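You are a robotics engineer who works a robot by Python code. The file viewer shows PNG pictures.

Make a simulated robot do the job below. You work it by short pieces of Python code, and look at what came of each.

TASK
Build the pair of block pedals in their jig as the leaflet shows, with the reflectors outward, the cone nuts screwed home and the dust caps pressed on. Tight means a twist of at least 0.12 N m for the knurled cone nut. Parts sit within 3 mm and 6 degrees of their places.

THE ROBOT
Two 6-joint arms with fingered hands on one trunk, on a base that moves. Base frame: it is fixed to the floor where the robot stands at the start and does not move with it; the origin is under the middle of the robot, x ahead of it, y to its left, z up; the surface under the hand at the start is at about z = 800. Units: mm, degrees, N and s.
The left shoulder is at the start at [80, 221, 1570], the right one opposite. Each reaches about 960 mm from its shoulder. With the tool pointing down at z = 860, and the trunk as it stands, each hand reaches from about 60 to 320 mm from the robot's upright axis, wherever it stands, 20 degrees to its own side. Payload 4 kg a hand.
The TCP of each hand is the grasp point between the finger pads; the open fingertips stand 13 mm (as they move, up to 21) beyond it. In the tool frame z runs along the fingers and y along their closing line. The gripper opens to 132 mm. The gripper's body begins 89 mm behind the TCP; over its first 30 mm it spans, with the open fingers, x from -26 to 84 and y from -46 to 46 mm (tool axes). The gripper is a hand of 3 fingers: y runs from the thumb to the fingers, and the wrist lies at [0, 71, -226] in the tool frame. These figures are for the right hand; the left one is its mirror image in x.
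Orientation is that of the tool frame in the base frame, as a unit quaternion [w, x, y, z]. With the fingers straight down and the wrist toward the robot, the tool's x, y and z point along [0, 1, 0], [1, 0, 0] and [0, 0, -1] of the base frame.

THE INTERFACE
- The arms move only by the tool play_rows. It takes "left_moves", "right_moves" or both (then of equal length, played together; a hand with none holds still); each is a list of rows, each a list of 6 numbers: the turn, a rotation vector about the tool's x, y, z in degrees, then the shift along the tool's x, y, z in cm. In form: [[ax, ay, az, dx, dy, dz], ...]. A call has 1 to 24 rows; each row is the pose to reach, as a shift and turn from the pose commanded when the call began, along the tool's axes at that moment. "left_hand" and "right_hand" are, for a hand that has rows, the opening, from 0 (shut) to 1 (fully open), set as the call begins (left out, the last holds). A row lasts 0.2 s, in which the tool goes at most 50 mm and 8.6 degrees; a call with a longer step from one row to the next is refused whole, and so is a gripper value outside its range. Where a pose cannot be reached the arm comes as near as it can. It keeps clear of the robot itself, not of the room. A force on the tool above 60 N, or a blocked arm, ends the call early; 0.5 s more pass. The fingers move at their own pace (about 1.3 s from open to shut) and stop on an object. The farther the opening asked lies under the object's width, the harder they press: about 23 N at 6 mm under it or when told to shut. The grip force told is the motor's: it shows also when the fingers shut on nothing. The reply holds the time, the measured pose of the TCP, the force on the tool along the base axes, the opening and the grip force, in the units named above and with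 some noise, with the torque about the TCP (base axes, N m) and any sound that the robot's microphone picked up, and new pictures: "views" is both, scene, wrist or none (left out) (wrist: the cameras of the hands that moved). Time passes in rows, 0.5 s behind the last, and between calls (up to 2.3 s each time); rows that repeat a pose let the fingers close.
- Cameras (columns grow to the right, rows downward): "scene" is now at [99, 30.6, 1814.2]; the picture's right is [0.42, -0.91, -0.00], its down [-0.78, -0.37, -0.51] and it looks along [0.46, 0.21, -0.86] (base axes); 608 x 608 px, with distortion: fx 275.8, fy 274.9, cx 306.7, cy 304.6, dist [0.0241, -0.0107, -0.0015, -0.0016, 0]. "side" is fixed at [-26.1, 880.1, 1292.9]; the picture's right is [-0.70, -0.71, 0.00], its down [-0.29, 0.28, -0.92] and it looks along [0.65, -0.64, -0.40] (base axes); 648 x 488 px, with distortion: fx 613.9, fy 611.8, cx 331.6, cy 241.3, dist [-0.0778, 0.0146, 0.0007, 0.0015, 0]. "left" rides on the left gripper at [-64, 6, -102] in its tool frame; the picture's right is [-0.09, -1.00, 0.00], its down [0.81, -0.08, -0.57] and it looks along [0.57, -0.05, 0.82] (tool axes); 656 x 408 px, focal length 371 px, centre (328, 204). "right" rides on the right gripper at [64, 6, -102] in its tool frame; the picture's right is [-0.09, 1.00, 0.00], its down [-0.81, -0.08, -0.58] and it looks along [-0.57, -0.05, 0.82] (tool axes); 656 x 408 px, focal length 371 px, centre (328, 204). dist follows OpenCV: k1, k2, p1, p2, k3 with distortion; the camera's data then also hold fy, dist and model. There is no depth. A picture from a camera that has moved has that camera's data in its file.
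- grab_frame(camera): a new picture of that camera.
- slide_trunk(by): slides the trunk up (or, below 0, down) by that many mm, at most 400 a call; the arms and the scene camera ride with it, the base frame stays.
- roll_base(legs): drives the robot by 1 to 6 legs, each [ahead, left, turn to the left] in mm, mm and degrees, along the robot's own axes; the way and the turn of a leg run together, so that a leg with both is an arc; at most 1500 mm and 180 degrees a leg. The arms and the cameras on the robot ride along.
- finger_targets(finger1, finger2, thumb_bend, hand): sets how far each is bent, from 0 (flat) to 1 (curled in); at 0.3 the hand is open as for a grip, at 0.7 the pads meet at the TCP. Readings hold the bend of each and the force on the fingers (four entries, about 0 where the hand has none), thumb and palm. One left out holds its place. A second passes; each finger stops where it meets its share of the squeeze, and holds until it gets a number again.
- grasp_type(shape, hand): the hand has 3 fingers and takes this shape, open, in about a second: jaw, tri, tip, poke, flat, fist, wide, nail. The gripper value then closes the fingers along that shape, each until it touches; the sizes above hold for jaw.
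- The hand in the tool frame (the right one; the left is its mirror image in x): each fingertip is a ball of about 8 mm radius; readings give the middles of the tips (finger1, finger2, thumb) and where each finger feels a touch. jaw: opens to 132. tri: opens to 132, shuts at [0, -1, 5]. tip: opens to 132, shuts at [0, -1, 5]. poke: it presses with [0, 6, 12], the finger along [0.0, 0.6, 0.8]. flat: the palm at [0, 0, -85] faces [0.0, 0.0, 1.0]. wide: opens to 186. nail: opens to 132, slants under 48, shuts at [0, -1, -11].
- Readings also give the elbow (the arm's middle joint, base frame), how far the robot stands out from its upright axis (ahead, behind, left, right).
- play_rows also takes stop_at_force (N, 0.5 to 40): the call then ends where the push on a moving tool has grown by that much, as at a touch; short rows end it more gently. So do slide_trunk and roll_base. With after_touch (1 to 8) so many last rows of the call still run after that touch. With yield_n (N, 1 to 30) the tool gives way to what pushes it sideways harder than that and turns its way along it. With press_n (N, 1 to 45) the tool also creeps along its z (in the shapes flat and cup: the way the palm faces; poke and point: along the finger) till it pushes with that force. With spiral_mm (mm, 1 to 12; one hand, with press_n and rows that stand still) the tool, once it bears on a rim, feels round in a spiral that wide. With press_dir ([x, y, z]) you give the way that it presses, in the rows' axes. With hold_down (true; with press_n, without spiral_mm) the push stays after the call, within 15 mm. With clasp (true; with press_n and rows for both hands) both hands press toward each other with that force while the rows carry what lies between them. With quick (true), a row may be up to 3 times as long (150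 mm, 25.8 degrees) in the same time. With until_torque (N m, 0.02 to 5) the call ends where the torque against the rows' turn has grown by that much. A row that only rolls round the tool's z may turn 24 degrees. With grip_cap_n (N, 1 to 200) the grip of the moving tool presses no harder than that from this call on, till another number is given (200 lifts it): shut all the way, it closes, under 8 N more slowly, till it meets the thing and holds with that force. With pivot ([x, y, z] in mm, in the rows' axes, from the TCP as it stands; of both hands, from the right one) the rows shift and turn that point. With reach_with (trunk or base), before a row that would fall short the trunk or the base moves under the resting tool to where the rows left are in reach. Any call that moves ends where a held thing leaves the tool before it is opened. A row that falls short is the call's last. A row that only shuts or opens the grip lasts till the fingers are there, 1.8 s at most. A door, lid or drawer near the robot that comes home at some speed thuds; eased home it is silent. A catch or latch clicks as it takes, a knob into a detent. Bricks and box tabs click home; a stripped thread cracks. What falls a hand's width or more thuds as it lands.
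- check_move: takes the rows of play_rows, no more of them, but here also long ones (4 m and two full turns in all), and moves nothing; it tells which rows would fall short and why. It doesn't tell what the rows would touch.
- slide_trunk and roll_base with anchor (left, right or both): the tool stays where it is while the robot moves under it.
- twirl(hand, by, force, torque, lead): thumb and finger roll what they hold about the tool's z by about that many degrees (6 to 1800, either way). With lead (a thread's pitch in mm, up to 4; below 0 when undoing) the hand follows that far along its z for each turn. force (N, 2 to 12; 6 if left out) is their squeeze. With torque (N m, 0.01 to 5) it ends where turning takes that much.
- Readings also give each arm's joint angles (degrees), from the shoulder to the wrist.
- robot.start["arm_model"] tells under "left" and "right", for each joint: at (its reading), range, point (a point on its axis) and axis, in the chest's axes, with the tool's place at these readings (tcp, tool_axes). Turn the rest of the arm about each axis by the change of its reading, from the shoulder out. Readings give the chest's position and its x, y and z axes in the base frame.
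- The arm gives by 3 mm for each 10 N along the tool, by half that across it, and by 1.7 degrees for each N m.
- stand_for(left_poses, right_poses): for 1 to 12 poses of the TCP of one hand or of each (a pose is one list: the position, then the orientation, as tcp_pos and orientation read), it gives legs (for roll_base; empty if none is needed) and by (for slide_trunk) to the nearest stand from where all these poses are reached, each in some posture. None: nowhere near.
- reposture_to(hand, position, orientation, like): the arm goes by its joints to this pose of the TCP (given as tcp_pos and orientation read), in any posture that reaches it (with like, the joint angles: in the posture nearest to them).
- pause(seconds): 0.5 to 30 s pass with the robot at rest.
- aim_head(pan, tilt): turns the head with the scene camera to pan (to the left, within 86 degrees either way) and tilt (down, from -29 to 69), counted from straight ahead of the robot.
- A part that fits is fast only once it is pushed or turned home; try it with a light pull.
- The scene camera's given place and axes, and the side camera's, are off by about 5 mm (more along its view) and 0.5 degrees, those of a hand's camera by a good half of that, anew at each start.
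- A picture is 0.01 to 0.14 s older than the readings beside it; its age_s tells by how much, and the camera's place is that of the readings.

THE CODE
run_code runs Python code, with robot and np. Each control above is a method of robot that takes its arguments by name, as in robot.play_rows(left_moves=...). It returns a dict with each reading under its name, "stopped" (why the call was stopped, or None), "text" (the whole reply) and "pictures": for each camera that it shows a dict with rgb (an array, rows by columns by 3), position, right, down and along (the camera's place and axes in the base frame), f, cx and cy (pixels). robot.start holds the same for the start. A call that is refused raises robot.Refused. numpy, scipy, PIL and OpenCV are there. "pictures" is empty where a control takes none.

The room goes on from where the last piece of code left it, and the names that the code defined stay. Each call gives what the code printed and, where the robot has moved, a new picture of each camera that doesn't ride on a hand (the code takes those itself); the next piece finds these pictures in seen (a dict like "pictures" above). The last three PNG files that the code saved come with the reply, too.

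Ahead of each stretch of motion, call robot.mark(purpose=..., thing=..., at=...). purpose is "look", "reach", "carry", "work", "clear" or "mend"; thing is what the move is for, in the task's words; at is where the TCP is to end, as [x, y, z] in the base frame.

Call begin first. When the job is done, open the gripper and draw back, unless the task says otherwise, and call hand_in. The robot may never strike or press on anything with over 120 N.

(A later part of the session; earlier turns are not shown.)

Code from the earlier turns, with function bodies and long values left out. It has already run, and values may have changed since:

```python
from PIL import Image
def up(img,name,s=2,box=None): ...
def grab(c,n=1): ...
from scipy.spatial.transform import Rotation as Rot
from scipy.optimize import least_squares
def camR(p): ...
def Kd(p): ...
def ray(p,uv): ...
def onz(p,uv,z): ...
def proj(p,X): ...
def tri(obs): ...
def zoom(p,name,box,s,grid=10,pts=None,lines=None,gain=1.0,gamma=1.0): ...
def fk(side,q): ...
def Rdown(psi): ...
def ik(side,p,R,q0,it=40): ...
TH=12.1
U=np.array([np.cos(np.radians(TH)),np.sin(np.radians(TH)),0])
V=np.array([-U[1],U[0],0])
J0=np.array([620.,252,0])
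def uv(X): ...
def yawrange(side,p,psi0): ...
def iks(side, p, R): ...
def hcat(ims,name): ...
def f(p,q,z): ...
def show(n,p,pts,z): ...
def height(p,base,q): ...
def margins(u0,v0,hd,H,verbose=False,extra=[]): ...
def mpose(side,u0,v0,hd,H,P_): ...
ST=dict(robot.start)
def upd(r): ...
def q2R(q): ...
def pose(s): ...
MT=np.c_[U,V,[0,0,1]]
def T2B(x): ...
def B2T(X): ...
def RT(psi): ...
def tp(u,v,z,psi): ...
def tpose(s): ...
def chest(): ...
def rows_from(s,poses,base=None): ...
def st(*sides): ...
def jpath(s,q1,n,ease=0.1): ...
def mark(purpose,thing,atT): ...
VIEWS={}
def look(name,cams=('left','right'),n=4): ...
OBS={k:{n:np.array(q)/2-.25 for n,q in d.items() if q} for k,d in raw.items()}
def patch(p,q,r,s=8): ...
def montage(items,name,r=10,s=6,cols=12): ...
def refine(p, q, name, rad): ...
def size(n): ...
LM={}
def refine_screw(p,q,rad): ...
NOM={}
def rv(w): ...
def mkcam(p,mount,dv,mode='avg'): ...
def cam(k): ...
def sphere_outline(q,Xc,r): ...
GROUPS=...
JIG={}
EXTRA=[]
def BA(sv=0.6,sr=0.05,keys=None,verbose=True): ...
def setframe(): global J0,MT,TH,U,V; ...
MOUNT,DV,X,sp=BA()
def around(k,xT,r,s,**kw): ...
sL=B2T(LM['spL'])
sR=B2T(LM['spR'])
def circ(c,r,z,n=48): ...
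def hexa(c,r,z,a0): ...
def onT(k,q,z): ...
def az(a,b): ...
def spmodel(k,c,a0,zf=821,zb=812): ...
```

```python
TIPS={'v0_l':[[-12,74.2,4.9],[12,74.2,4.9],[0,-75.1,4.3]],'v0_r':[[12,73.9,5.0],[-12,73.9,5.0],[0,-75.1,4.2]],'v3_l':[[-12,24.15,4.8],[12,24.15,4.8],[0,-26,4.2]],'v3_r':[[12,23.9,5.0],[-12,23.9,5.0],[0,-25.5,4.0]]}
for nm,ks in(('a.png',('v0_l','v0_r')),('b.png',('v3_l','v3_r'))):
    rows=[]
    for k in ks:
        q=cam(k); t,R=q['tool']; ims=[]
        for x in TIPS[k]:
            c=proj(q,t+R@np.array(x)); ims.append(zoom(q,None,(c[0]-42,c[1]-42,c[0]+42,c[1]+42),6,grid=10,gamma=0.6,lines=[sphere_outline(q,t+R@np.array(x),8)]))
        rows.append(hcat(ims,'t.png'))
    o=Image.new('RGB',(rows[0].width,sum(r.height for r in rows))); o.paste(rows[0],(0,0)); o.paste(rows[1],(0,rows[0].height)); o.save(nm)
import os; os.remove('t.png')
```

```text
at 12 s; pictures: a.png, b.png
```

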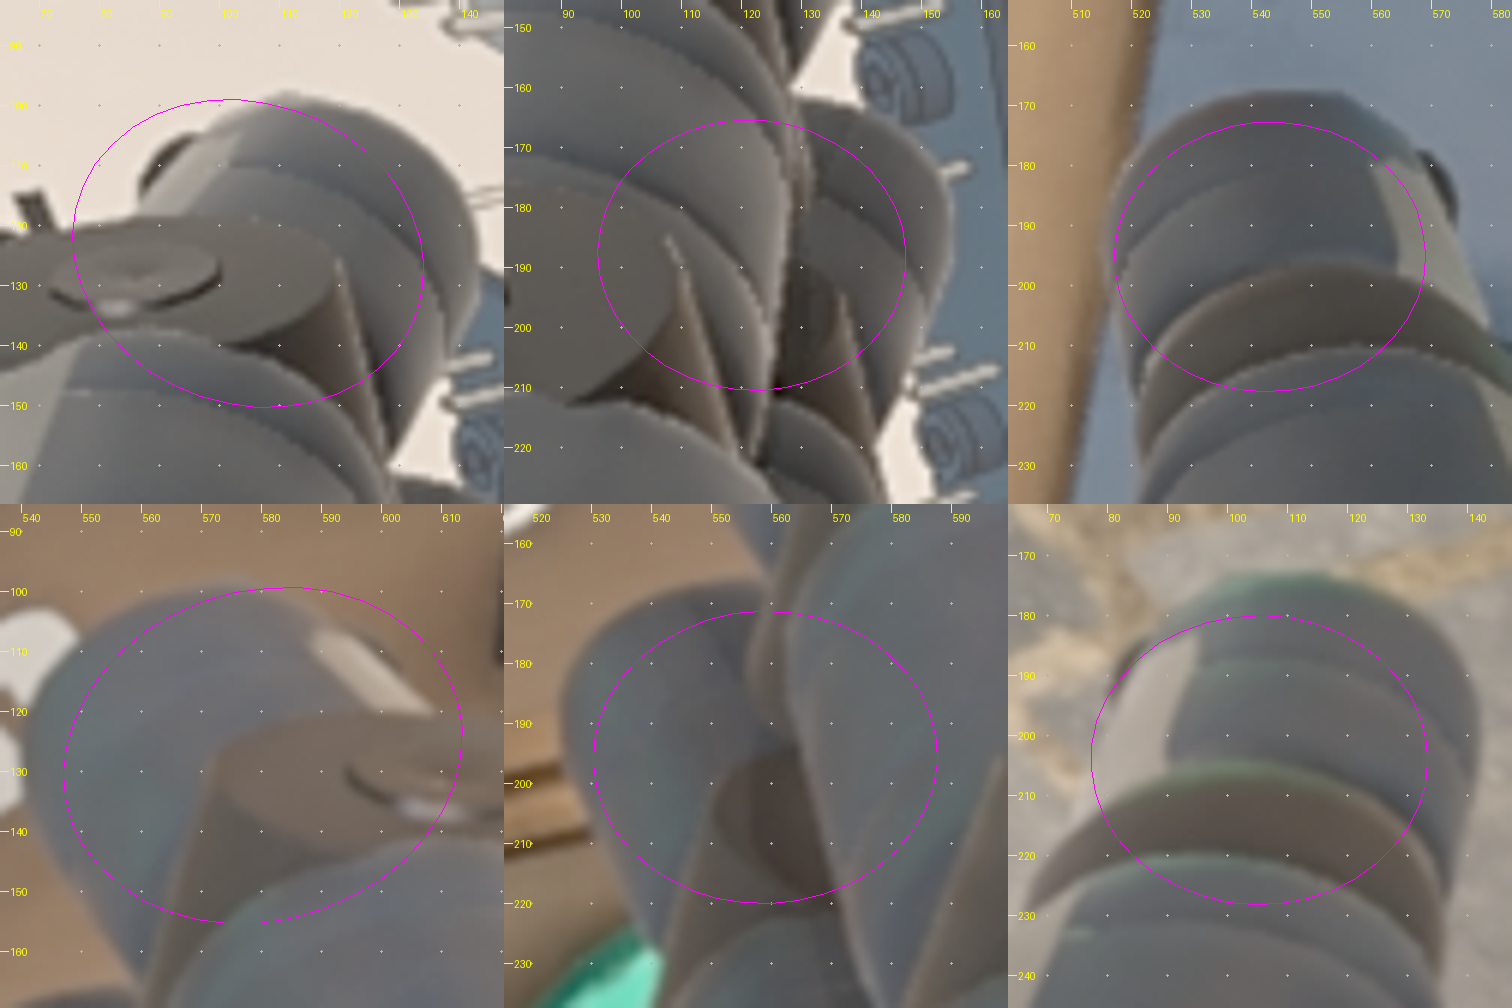

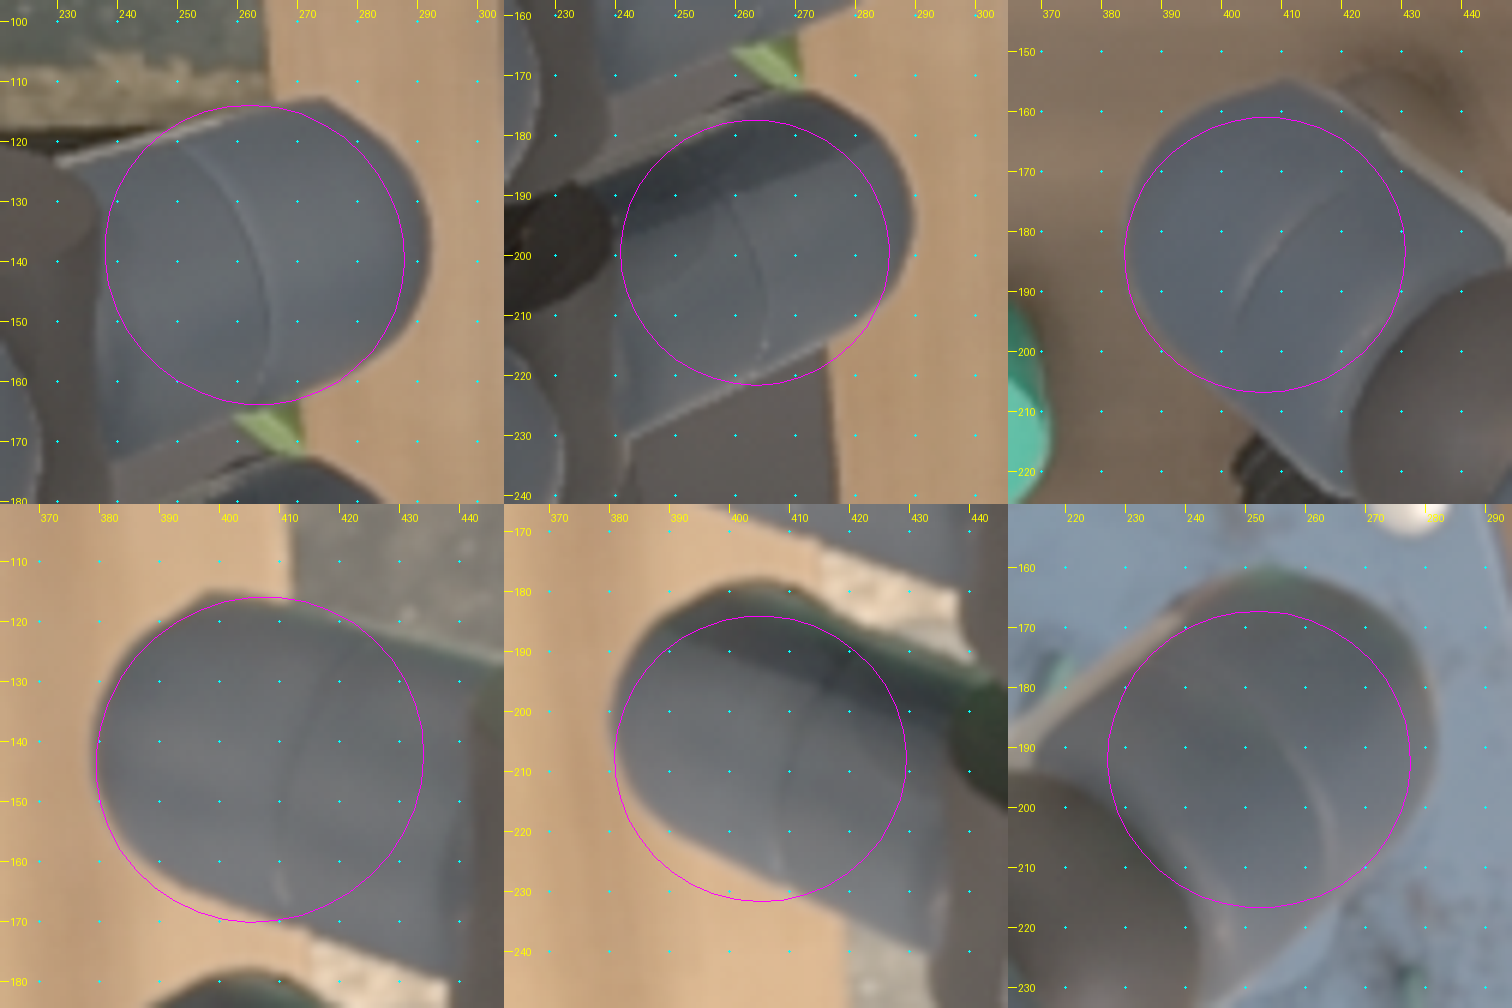

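```python
SIL=[('v0_l',0,'r',143),('v0_l',1,'r',155),('v0_l',2,'l',516),('v0_r',0,'l',540),('v0_r',1,'l',525),('v0_r',2,'r',142),
('v3_l',0,'r',292.5),('v3_l',1,'r',289.5),('v3_l',2,'l',384),('v3_r',0,'l',378),('v3_r',1,'l',380.5),('v3_r',2,'r',282)]
def fx_tips(m,dv,X):
    e=[]
    for k,i,sd,val in SIL:
        p=VIEWS[k]; q=mkcam(p,m[p['cam']],np.zeros(6)); t,R=q['tool']
        o=sphere_outline(q,t+R@np.array(TIPS[k][i]),8.0)
        e.append((o[:,0].max()-val) if sd=='r' else (val-o[:,0].min()))
    e=np.array(e); mu=e.mean()
    return np.r_[(e-mu)/1.5,mu/1.5]
EXTRA[:]=[fx_tips]
MOUNT,DV,X,sp=BA(); LM.update(X); setframe(); print(fx_tips(MOUNT,DV,X)*1.5)
for n in X: print(n,B2T(X[n]))
st()
```

```text
cost 49.82376945378137 rms 0.1449368921531434
  left [ 0.13  0.09  0.38 -2.02  2.64 -7.53]
  right [ 0.06  0.19 -0.26 -0.28 -0.97  1.41]
  side [-0.06  0.23 -0.28 -1.06  1.6  -0.12]
   v0_l [ 0.02 -0.01 -0.02  0.47 -0.22  0.26]
   v0_r [ 0.    0.01  0.    0.01  0.06 -0.51]
   v1_l [-0.    0.01 -0.01  0.71 -0.97  0.29]
   v1_r [-0.    0.01  0.02 -0.38  0.04  0.11]
   v2_l [ 0.04  0.01  0.02  0.13 -0.13 -0.13]
   v2_r [ 0.   -0.01  0.   -0.27 -0.05  0.02]
   v3_l [-0.02 -0.03  0.03 -0.66  0.68  0.04]
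   v3_r [ 0.01  0.01 -0.03  0.03  0.47 -0.09]
frame [620.92 262.41   0.  ] 12.347956971268168
[-0.48 -0.15  0.93 -0.68  0.22 -1.14  0.61  0.95 -0.39 -0.3   0.92 -0.49 -1.24]
bLA [-11.24 231.99 855.49]
bLB [-21.12 182.5  855.48]
bR1 [ -68.56 -342.52  855.5 ]
barL [-12.22 285.62 854.83]
barR [   8.1  -258.55  854.84]
iL [ 75.54 304.23 811.36]
iR [  62.07 -212.46  811.37]
nutL [-23.07 348.13 817.45]
nutR [  75.46 -277.42  817.41]
oL1 [ 99.99 214.77 808.  ]
oL2 [ 46.11 214.45 807.91]
pLlf [ 15.9   99.97 841.08]
pLln [-16.16  99.93 841.04]
pLrf [ 15.97  39.99 841.08]
pLrn [-16.1   40.17 841.09]
pRlf [ 16.   -39.87 841.08]
pRln [-16.12 -39.82 841.15]
pRrf [ 16.   -99.94 841.09]
pRrn [-15.92 -99.96 841.11]
ringL1 [ 33.66 163.92 808.72]
ringL2 [-71.59 179.05 808.79]
ringR1 [ -59.61 -300.51  808.77]
ringR2 [ -37.34 -177.6   808.76]
sLf [ 36.31 115.81 810.31]
sLn [-36.   116.04 810.33]
sRf [  36.12 -116.16  810.38]
sRn [ -36.   -116.16  810.4 ]
spL [-92.36 367.1  902.36]
spR [ -92.58 -166.94  902.36]
left T [-87.08 364.55 962.7 ] psi 175.0 tilt [-0.12 -0.23] F [-0.14 -0.17  0.  ] Tq [ 0.    0.   -0.01] gap 33.5 gf 0.1 
   tips [[-12.4, 24.3, 4.6], [11.6, 24.0, 4.8], [0.3, -26.3, 4.6]] ff [0.0, 0.1, 0.0, 0.0, 0.0, 0.0] q [ 58.  10.  97.  36. -88. 118.]
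right T [ -85.23 -171.34  962.8 ] psi 174.9 tilt [-0.57  0.01] F [ 0.03 -0.31 -0.4 ] Tq [ 0.01 -0.04  0.01] gap 32.8 gf 0.1 
   tips [[11.8, 23.9, 5.2], [-12.2, 23.9, 4.8], [-0.1, -25.3, 3.6]] ff [0.0, 0.1, 0.0, 0.0, 0.0, 0.0] q [ -53.   -4.  113.  -34.  -88. -124.]
t 12.4 stopped None
at 12 s; pictures: none, as the robot has not moved
```

```python
def blend(W,rad=25):
    # W: list of (u,v,z,psi) -> dense polyline with rounded corners
    W=[np.array(w,float) for w in W]; out=[W[0]]
    for i in range(1,len(W)-1):
        a,b,c=W[i-1],W[i],W[i+1]; la=np.linalg.norm((b-a)[:3])+1e-6; lc=np.linalg.norm((c-b)[:3])+1e-6
        ri=rad[i-1] if np.ndim(rad) else rad
        p0=b+(a-b)*min(ri/la,.5); p1=b+(c-b)*min(ri/lc,.5)
        for t in np.linspace(0,1,9): out.append((1-t)**2*p0+2*t*(1-t)*b+t*t*p1)
    out.append(W[-1]); return np.array(out)
EST={}
def cur(s):
    # best estimate of the present tool pose (vision if there is one for this time)
    if s in EST and EST[s][0]==ST['time_s']: return EST[s][1],EST[s][2]
    return pose(s)
def curT(s):
    p,R=cur(s); Rt=MT.T@R; return np.r_[B2T(p),np.degrees(np.arctan2(Rt[1,1],Rt[0,1]))%360]
def plan(s,W,vmax=36,wmax=7.0,n=None,rad=25,ease=.75,level=True,tilt=None):
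    c=curT(s); D=blend([c]+list(W),rad); d=np.diff(D,axis=0)
    cost=np.maximum(np.linalg.norm(d[:,:3],axis=1)/vmax,np.abs(d[:,3])/wmax)+1e-9; Sg=np.r_[0,np.cumsum(cost)]
    tot=Sg[-1]; ramp=min(2.5,max(1.0,np.sqrt(tot)*1.5))
    n=n or max(2,int(np.ceil(tot+ramp)))
    tt=np.linspace(0,n,n*20+1); r_=min(max(n-tot,1.0),n/2,4.0); vel=np.clip(np.minimum(tt,n-tt)/r_,0,1); ss=np.cumsum(vel); ss=ss/ss[-1]*tot
    p0,R0=cur(s); E0=Rot.from_matrix(R0@RT(c[3]).T).as_rotvec(); E1=(np.zeros(3) if level else E0) if tilt is None else MT@np.radians(tilt)
    out=[]
    for k in range(1,n+1):
        x=np.array([np.interp(ss[k*20],Sg,D[:,j]) for j in range(4)]); w=ss[k*20]/tot
        out.append((T2B(x[:3]),rv(E0*(1-w)+E1*w)@RT(x[3])))
    return out
def play(L=None,R=None,dl=0,dr=0,hold=0,check=True,**kw):
    ps={}
    if L is not None: ps['left']=[cur('left')]*dl+list(L)
    if R is not None: ps['right']=[cur('right')]*dr+list(R)
    n=max(len(v) for v in ps.values())+hold
    a={s+'_moves':rows_from(s,v+[v[-1]]*(n-len(v)),cur(s)) for s,v in ps.items()}
    if check:
        t=robot.check_move(**a)['text']
        if not t.startswith('every row is in reach'): print(t); raise RuntimeError('reach')
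    r=upd(robot.play_rows(**a,**kw))
    ex=[l for l in r['text'].split('\n') if not l.startswith(('time_s','left_','right_','left j','right j','trunk travel','robot x','stands out','chest','head pan'))]
    if ex: print('>>',ex)
    return r
def still(s,n): return [cur(s)]*n
SG={'left':-1,'right':1}
def tcp_for(xT,psi,off):
    return np.r_[np.array(xT,float)-Rdown(psi)@np.array(off,float),psi]
sL=B2T(LM['spL']); sR=B2T(LM['spR'])
for s,k in(('left','v3_l'),('right','v3_r')): EST[s]=(ST['time_s'],*cam(k)['tool'])
gL=tcp_for([sL[0],sL[1],871],175,[-6,-.8,4.6]); gR=tcp_for([sR[0],sR[1],871],175,[6,-.8,4.6]); print(gL,gR)
mark('reach','the two spindles',gL)
play(plan('left',[gL+[0,0,50,0],gL],vmax=22),plan('right',[gR+[0,0,50,0],gR],vmax=22),hold=1); st()
look('v4')
up(VIEWS['v4_l']['rgb'],'a.png',2); up(VIEWS['v4_r']['rgb'],'b.png',2)
```

```text
[-93.68 361.19 875.6  175.  ] [ -92.85 -160.9   875.6   175.  ]
left T [-91.36 361.8  875.  ] psi 175.0 tilt [-0.12 -0.23] F [-0.2  -0.47 -0.2 ] Tq [ 0.    0.02 -0.02] gap 33.5 gf 0.1 
   tips [[-12.4, 24.3, 4.6], [11.6, 24.0, 4.8], [0.3, -26.3, 4.6]] ff [0.0, 0.0, 0.0, 0.0, 0.0, 0.0] q [ 58.   8.  84.  37. -77. 110.]
right T [ -93.25 -162.12  876.6 ] psi 174.9 tilt [-0.14  0.18] F [0.16 0.27 0.3 ] Tq [ 0.03 -0.03  0.02] gap 32.8 gf 0.1 
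   tips [[11.8, 23.9, 5.2], [-12.2, 23.9, 4.8], [-0.1, -25.3, 3.6]] ff [0.0, 0.1, 0.0, 0.0, 0.1, 0.1] q [ -55.   -5.   99.  -36.  -76. -114.]
t 15.1 stopped None
at 15 s; pictures: scene, side, a.png, b.png
```

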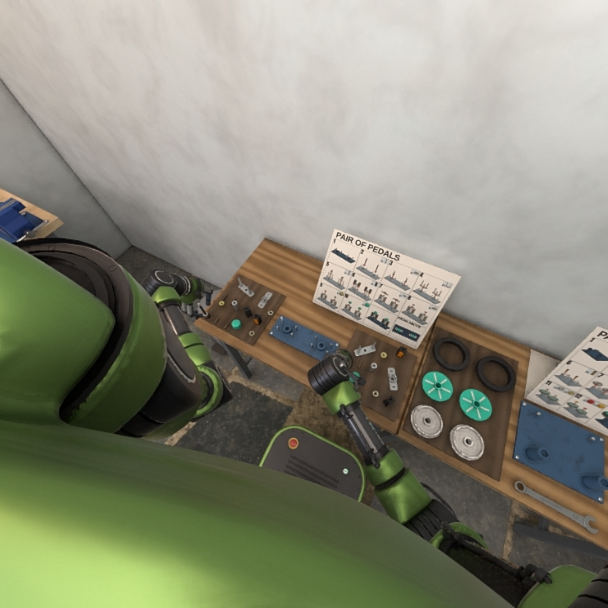

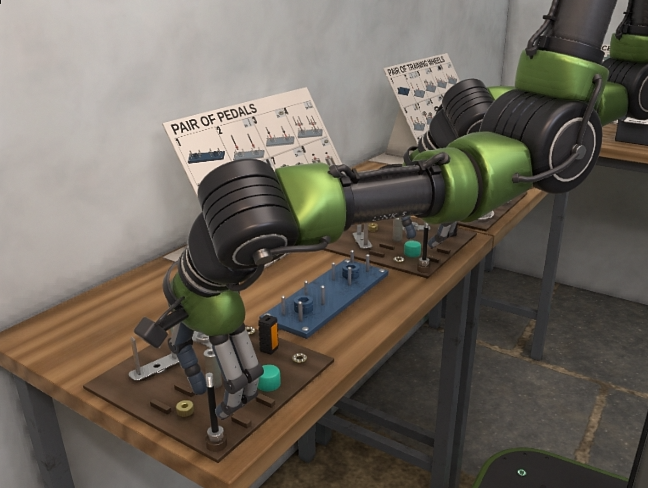

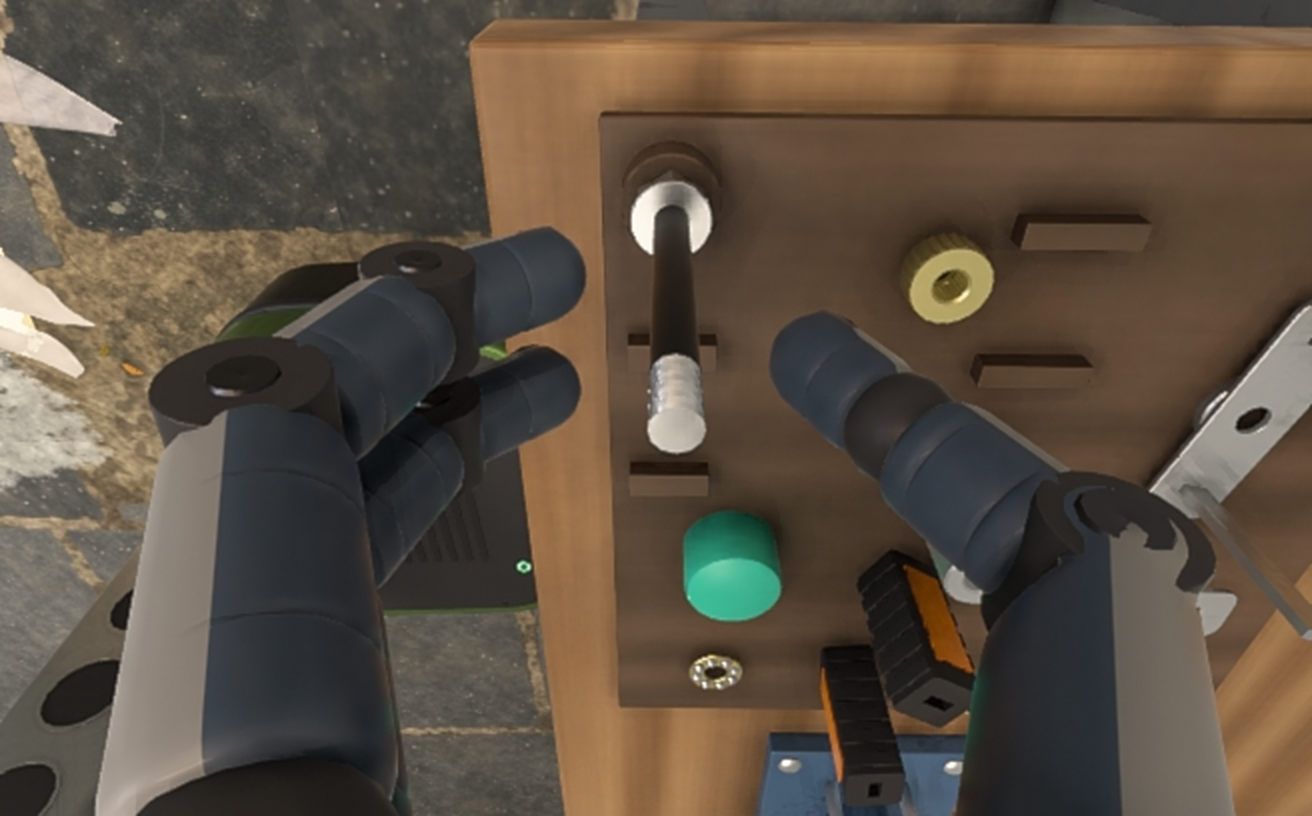

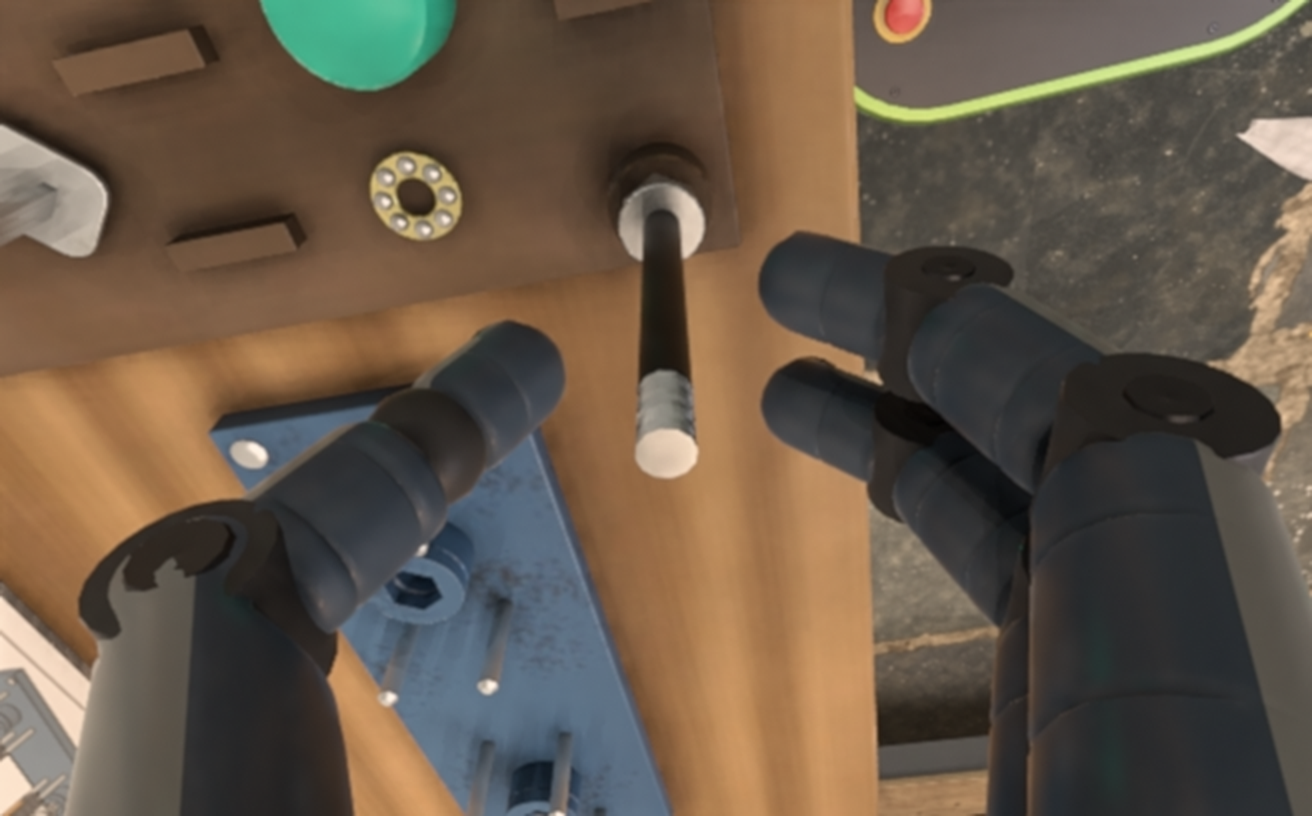

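```python
def addobs(k,d,show='m.png',auto=True,tol=2.0):
    q=cam(k); O=OBS.setdefault(k,{}); items=[]
    for n,xy in (d.items() if isinstance(d,dict) else [(n,None) for n in d]):
        g=proj(q,LM[n]) if xy is None else np.array(xy)/2-.25
        dist=(LM[n]-q['position'])@q['along']; sc=q['f']/dist
        try:
            z=refine_screw(q,g,4.2*sc) if (n[0]=='s' and n[1]!='p') else refine(q,g,n,size(n)*sc)
        except Exception as e: z=g+99
        if not auto or (xy is not None and np.linalg.norm(z-g)>tol): z=g
        if not np.all(np.isfinite(z)): continue
        O[n]=z; items.append((k+' '+n,q,z))
    return items
def locate(k,sv=0.8,sr=0.05,verbose=True):
    p=VIEWS[k]; m=MOUNT[p['cam']]; ns=[n for n in OBS[k] if n in LM]; Xs=np.array([LM[n] for n in ns]); uv_=np.array([OBS[k][n] for n in ns])
    def res(dv): return np.r_[(proj(mkcam(p,m,dv),Xs)-uv_).ravel()/.4,dv/([sr]*3+[sv]*3)]
    s=least_squares(res,np.zeros(6),loss='soft_l1',f_scale=1.5); DV[k]=s.x
    t,R=cam(k)['tool']; 
    if p.get('t',ST['time_s'])==ST['time_s']: EST[p['cam']]=(ST['time_s'],t,R)
    if verbose:
        t0,R0=NOM[p['cam']]
        print(k,'tool',B2T(t),'| reading-vision',MT.T@(p['tcp'][0]-t),'camdata-vision',MT.T@(p['position']-(camR(p).T@R0)@t0-t),'rot',s.x[:3],'\n   res',{n:tuple(np.round(e,1).tolist()) for n,e in zip(ns,res(s.x)[:-6].reshape(-1,2)*.4)})
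def intool(k,X): t,R=cam(k)['tool']; return R.T@(np.array(X)-t)
it=addobs('v4_l',dict(spL=(677,430),nutL=(951,286),iL=(1253,419),ringL2=(716,672),bLA=(937,703),bLB=(875,790),sLn=(790,766)))
it+=addobs('v4_r',dict(spR=(666,454),ringR2=(416,196),sRf=(248,455),pRlf=(387,698),pRln=(488,686)))
montage(it,'a.png',r=25,s=2.5,cols=12)
locate('v4_l'); locate('v4_r')
print(intool('v4_l',T2B([sL[0],sL[1],871])),intool('v4_r',T2B([sR[0],sR[1],871])))
ims=[]
for k,c in(('v4_l',sL),('v4_r',sR)):
    q=cam(k); t,R=q['tool']
    ims.append(zoom(q,None,(240,60,440,250),3.9,grid=0,gamma=0.7,lines=spmodel(k,c,30,824.8,815.7)+[proj(q,circ(c,4,902.4)),proj(q,circ(c,4,871))]+[sphere_outline(q,t+R@np.array(x),8) for x in TIPS['v3'+k[2:]]]))
hcat(ims,'b.png')
```

```text
v4_l tool [-92.44 361.77 874.75] | reading-vision [1.07 0.03 0.25] camdata-vision [-0.44 -0.93 -1.67] rot [-0.02 -0.05  0.03] 
   res {'spL': (-0.4, -0.3), 'nutL': (0.1, 0.3), 'iL': (-0.0, 0.2), 'ringL2': (-0.0, 0.2), 'bLA': (0.3, 0.0), 'bLB': (0.4, -0.1), 'sLn': (-0.0, -0.2)}
v4_r tool [ -91.93 -162.08  875.57] | reading-vision [-1.32 -0.04  1.03] camdata-vision [ 0.32 -0.71  0.24] rot [ 0.01 -0.02 -0.01] 
   res {'spR': (0.2, -0.2), 'ringR2': (-0.1, 0.6), 'sRf': (-0.2, 0.1), 'pRlf': (-0.1, -0.2), 'pRln': (-0.1, -0.1)}
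[-5.32  0.39  3.73] [4.91 0.2  4.56]
at 15 s; pictures: a.png, b.png
```

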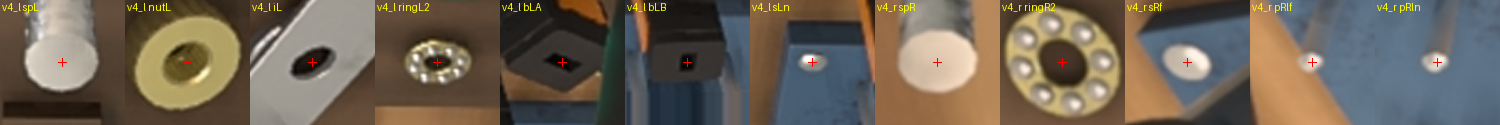

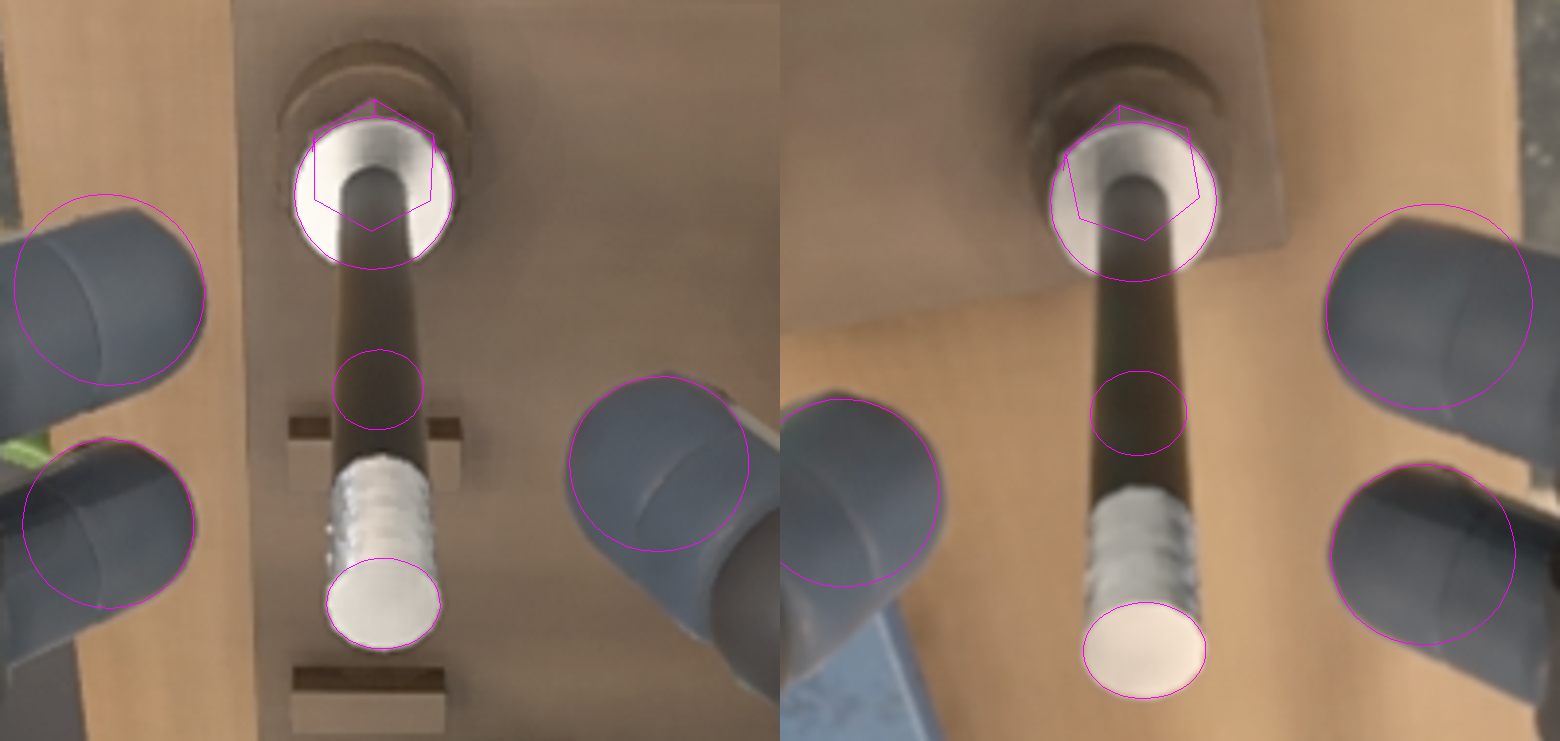

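```python
def goto(s,g,n=2,**kw): return plan(s,[g],n=n,**kw)
mark('reach','the two spindles',gL)
a=goto('left',np.r_[gL[:2],curT('left')[2],175]); b=goto('right',np.r_[gR[:2],curT('right')[2],175])
play(a,b,hold=4,left_hand=0,right_hand=0,grip_cap_n=10); st()
look('v5')
hcat([zoom(VIEWS[k],None,(230,50,450,270),3.5,grid=0,gamma=0.7) for k in('v5_l','v5_r')],'a.png')
print({k:v for k,v in ST.items() if 'touch' in k or 'bend' in k})
```

```text
left T [-92.61 362.18 873.4 ] psi 175.0 tilt [ 0.16 -0.02] F [-0.52  0.42 -0.3 ] Tq [ 0.02  0.05 -0.01] gap 2.5 gf 10.2 
   tips [[-12.7, 8.6, 5.1], [11.8, 2.0, 4.1], [-0.5, -8.1, 3.3]] ff [6.5, 0.1, 0.0, 0.1, 7.0, 0.0] q [ 59.   8.  84.  38. -77. 109.]
right T [ -93.2  -159.57  876.4 ] psi 175.0 tilt [ 0.48 -0.07] F [ 0.49 -0.11  0.4 ] Tq [ 0.    0.01 -0.01] gap 1.4 gf 9.6 
   tips [[11.8, 7.2, 5.4], [-12.6, 0.8, 2.6], [-0.2, -9.9, 2.8]] ff [6.4, 0.0, 0.1, 0.0, 6.7, 0.0] q [ -56.   -5.   98.  -37.  -76. -113.]
t 17.1 stopped None
{'left_bend': [0.69, 0.73, 0.74], 'right_bend': [0.7, 0.73, 0.69], 'left_touch': [[-8.3, 4.5, 4.7], None, [-3.0, -1.8, 2.4]], 'right_touch': [[8.5, 2.8, 4.6], None, [3.4, -4.6, 1.9]]}
at 17 s; pictures: scene, side, a.png
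```

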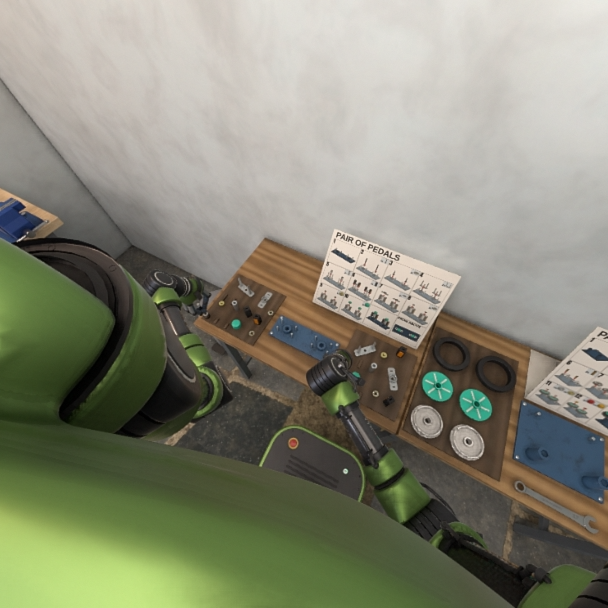

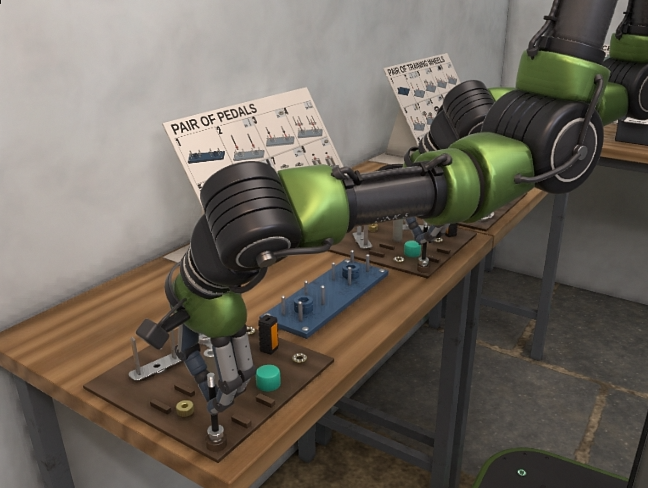

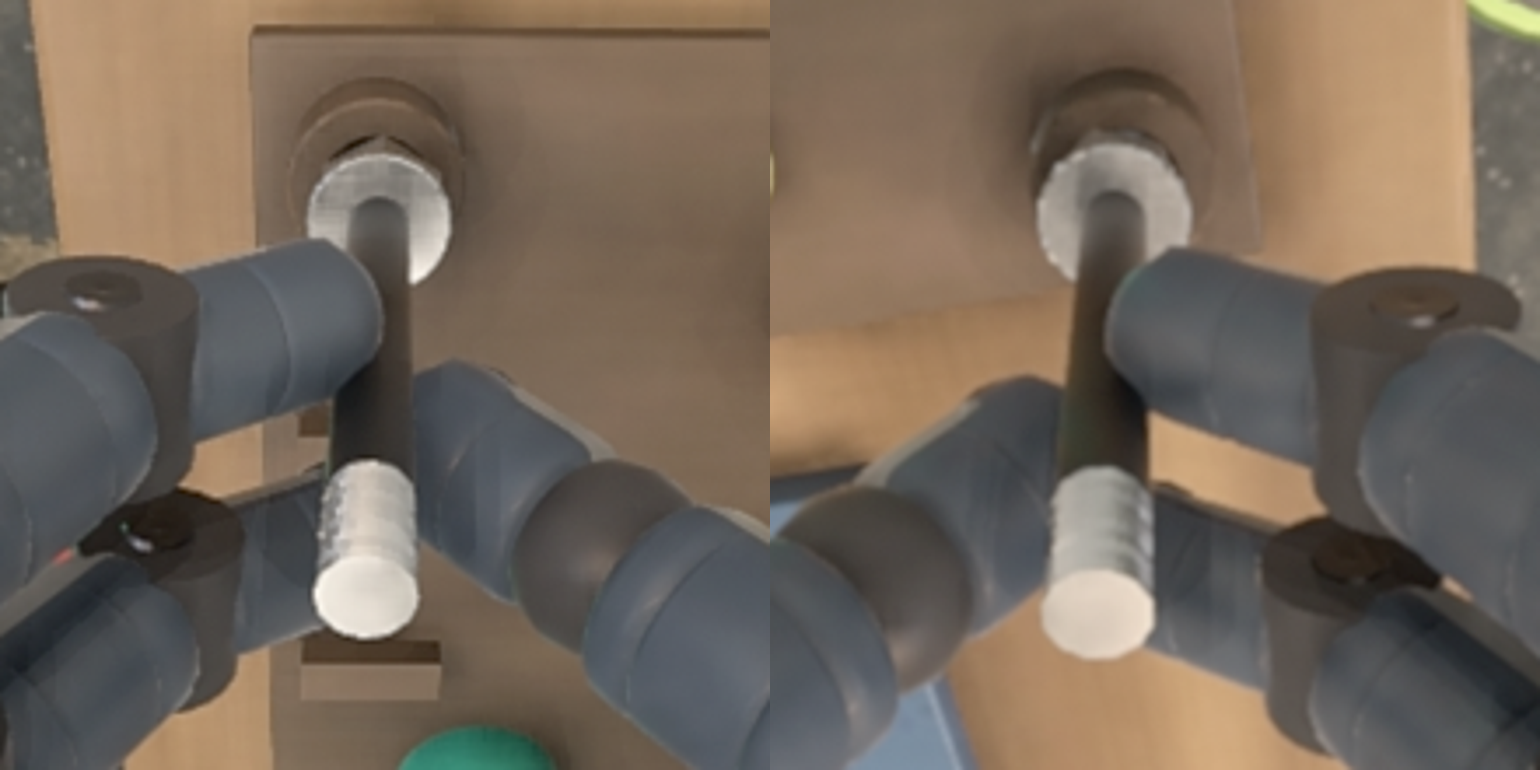

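```python
cL=curT('left'); cR=curT('right')
hL=tcp_for([0,70,901],175,[-6,0.5,4.6])
mark('carry','left spindle',hL)
a=plan('left',[cL+[0,0,62,0],[-55,170,cL[2]+64,175],hL+[0,0,32,0],hL],vmax=26,rad=[35,60,25])
b=plan('right',[cR+[0,0,62,0]],vmax=14)
# gentle first rows out of the holder
a=[(cur('left')[0]+[0,0,d],cur('left')[1]) for d in(3,)]+a
print(np.array([B2T(p) for p,R in a]))
play(a,b,hold=1); st()
look('v6',('left','right','side'))
up(VIEWS['v6_l']['rgb'],'a.png',2); up(VIEWS['v6_r']['rgb'],'b.png',2)
```

```text
[[-92.61 362.18 876.4 ]
 [-92.61 362.18 877.87]
 [-92.61 362.18 890.86]
 [-92.47 361.47 912.33]
 [-89.58 346.67 932.06]
 [-84.68 321.65 935.82]
 [-79.69 296.13 936.09]
 [-74.69 270.62 936.35]
 [-69.7  245.1  936.62]
 [-64.54 219.62 936.88]
 [-58.2  194.41 937.1 ]
 [-50.33 169.64 937.28]
 [-40.9  145.42 937.41]
 [-29.93 121.85 937.49]
 [-18.04  98.73 937.53]
 [ -6.13  75.75 936.34]
 [ -0.05  64.04 922.21]
 [ -0.02  63.98 909.65]
 [ -0.02  63.98 905.6 ]]
left T [ -0.57  62.97 906.1 ] psi 175.0 tilt [-0.07  0.09] F [ 0.   0.  -0.3] Tq [-0.02  0.04 -0.01] gap 1.4 gf 9.9 
   tips [[-12.7, 8.6, 5.1], [11.8, 2.0, 4.1], [-0.5, -8.1, 3.3]] ff [6.2, 0.0, 0.0, 0.0, 6.9, 0.0] q [ 12. -11. 110.  15. -61. 157.]
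right T [ -92.1  -161.55  936.9 ] psi 174.9 tilt [-0.32  0.05] F [-0.08  0.12  0.2 ] Tq [ 0.01 -0.01  0.05] gap 0.0 gf 9.4 
   tips [[12.2, 7.5, 5.7], [-12.6, 0.8, 2.6], [0.3, -8.7, 3.4]] ff [7.6, 0.0, 0.1, 0.0, 8.7, 0.0] q [ -56.   -4.  108.  -35.  -85. -119.]
t 21.4 stopped None
at 21 s; pictures: scene, side, a.png, b.png
```

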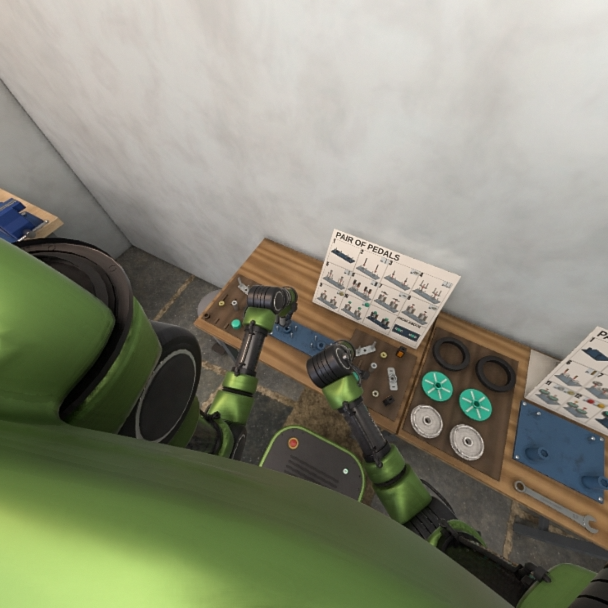

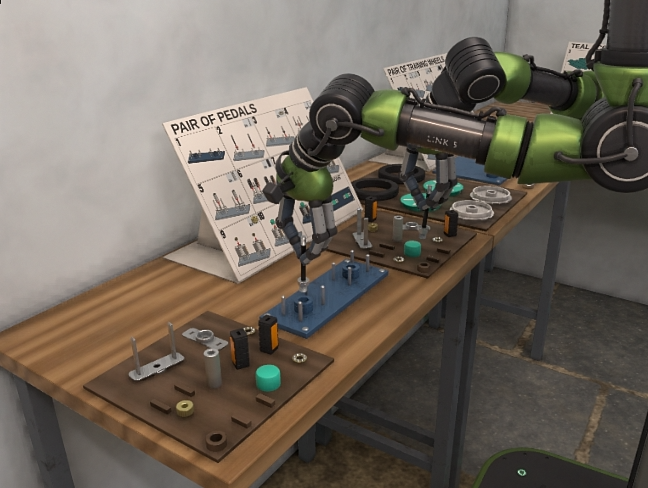

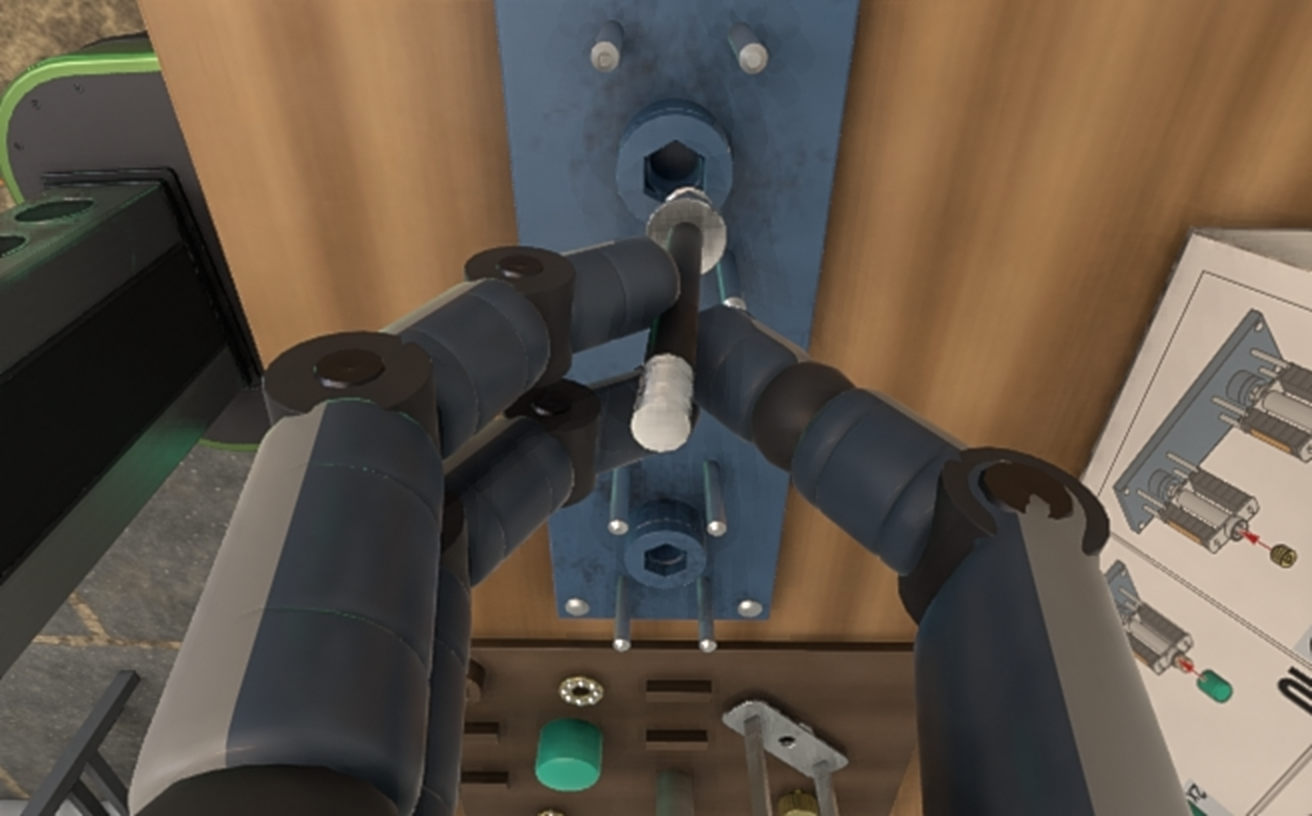

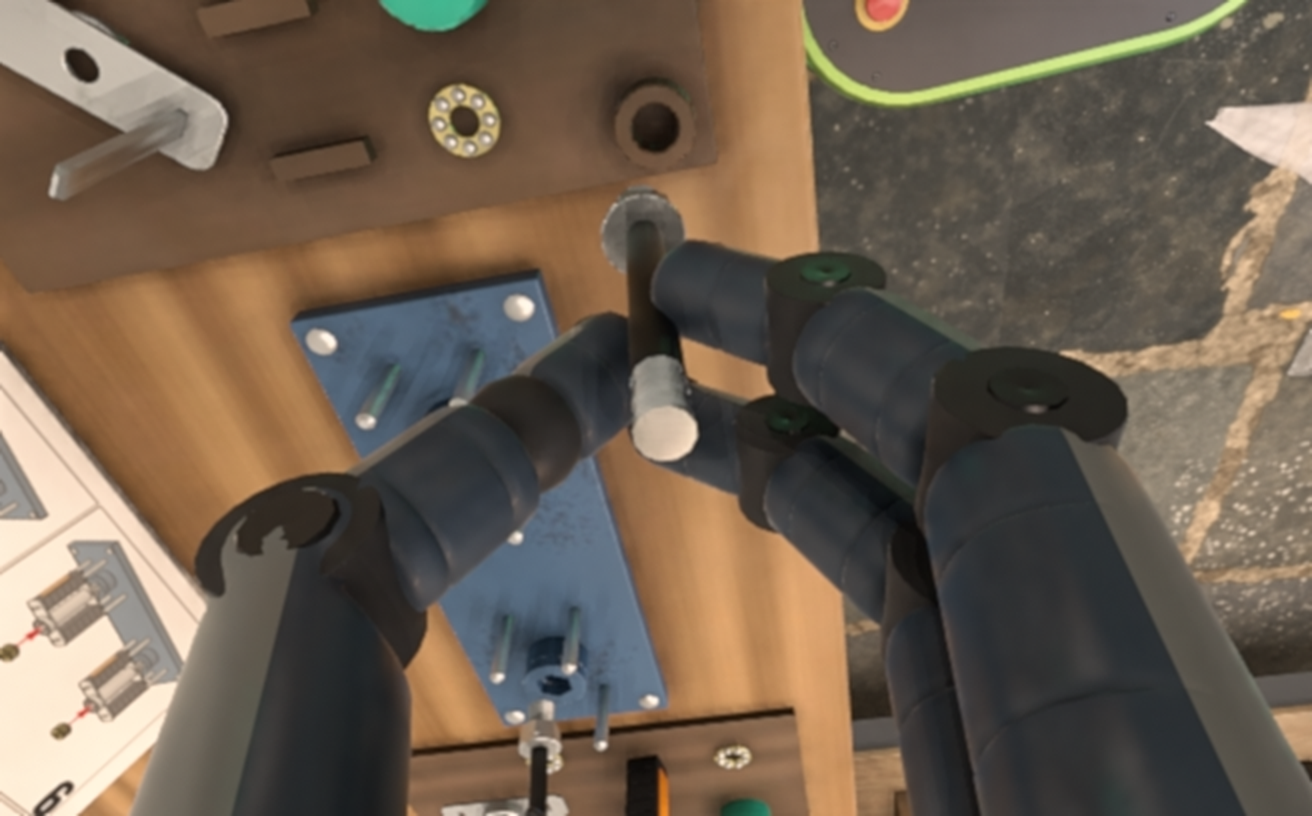

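```python
it=addobs('v6_l',dict(pLln=(605,57),pLlf=(753,58),pRln=(618,526),pRlf=(716,527),pRrn=(622,645),pRrf=(708,645),sRn=(577,607),sRf=(749,608),ringR2=(581,691),iR=(787,740)))
it+=addobs('v6_r',dict(iR=(81,65),ringR2=(465,121),sRf=(320,342),sRn=(518,307),pRrf=(366,420),pLrf=(498,677),pLrn=(570,669),pLln=(601,745),sLn=(649,701),sLf=(515,717),ringL2=(733,757)))
montage(it,'a.png',r=14,s=4,cols=11)
locate('v6_l'); locate('v6_r')
hcat([zoom(cam('v6_l'),None,(300,40,385,240),4.6,grid=10,gamma=.8),zoom(cam('v6_r'),None,(245,325,300,408),9,grid=5,gamma=.7),zoom(cam('v6_side'),None,(280,225,330,322),9,grid=5,gamma=.7)],'b.png')
hcat([zoom(cam('v6_r'),None,(285,80,365,240),5.6,grid=10,gamma=.8),zoom(cam('v6_side'),None,(400,180,450,250),12,grid=5,gamma=.7)],'c.png')
```

```text
v6_l tool [ -1.21  63.16 906.31] | reading-vision [ 0.64 -0.19 -0.21] camdata-vision [-0.14 -0.17 -0.58] rot [0.01 0.01 0.09] 
   res {'pLln': (-0.8, -0.1), 'pLlf': (-0.3, 0.0), 'pRln': (0.6, 0.4), 'pRlf': (0.9, 0.2), 'pRrn': (0.7, 0.2), 'pRrf': (0.6, 0.0), 'sRn': (-0.2, -0.4), 'sRf': (-0.3, -0.4), 'ringR2': (-0.2, -0.1), 'iR': (-0.2, 0.0)}
v6_r tool [ -92.64 -159.93  936.74] | reading-vision [ 0.54 -1.62  0.16] camdata-vision [-0.99 -1.04  0.41] rot [-0.01 -0.01 -0.02] 
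   res {'iR': (-0.1, -0.0), 'ringR2': (0.2, 0.2), 'sRf': (0.1, 0.1), 'sRn': (0.1, -0.0), 'pRrf': (0.0, -0.2), 'pLrf': (-0.1, 0.2), 'pLrn': (-0.1, 0.4), 'pLln': (0.0, 0.1), 'sLn': (-0.0, -0.6), 'sLf': (-0.1, -0.1), 'ringL2': (-0.1, -0.3)}
at 21 s; pictures: a.png, b.png, c.png
```

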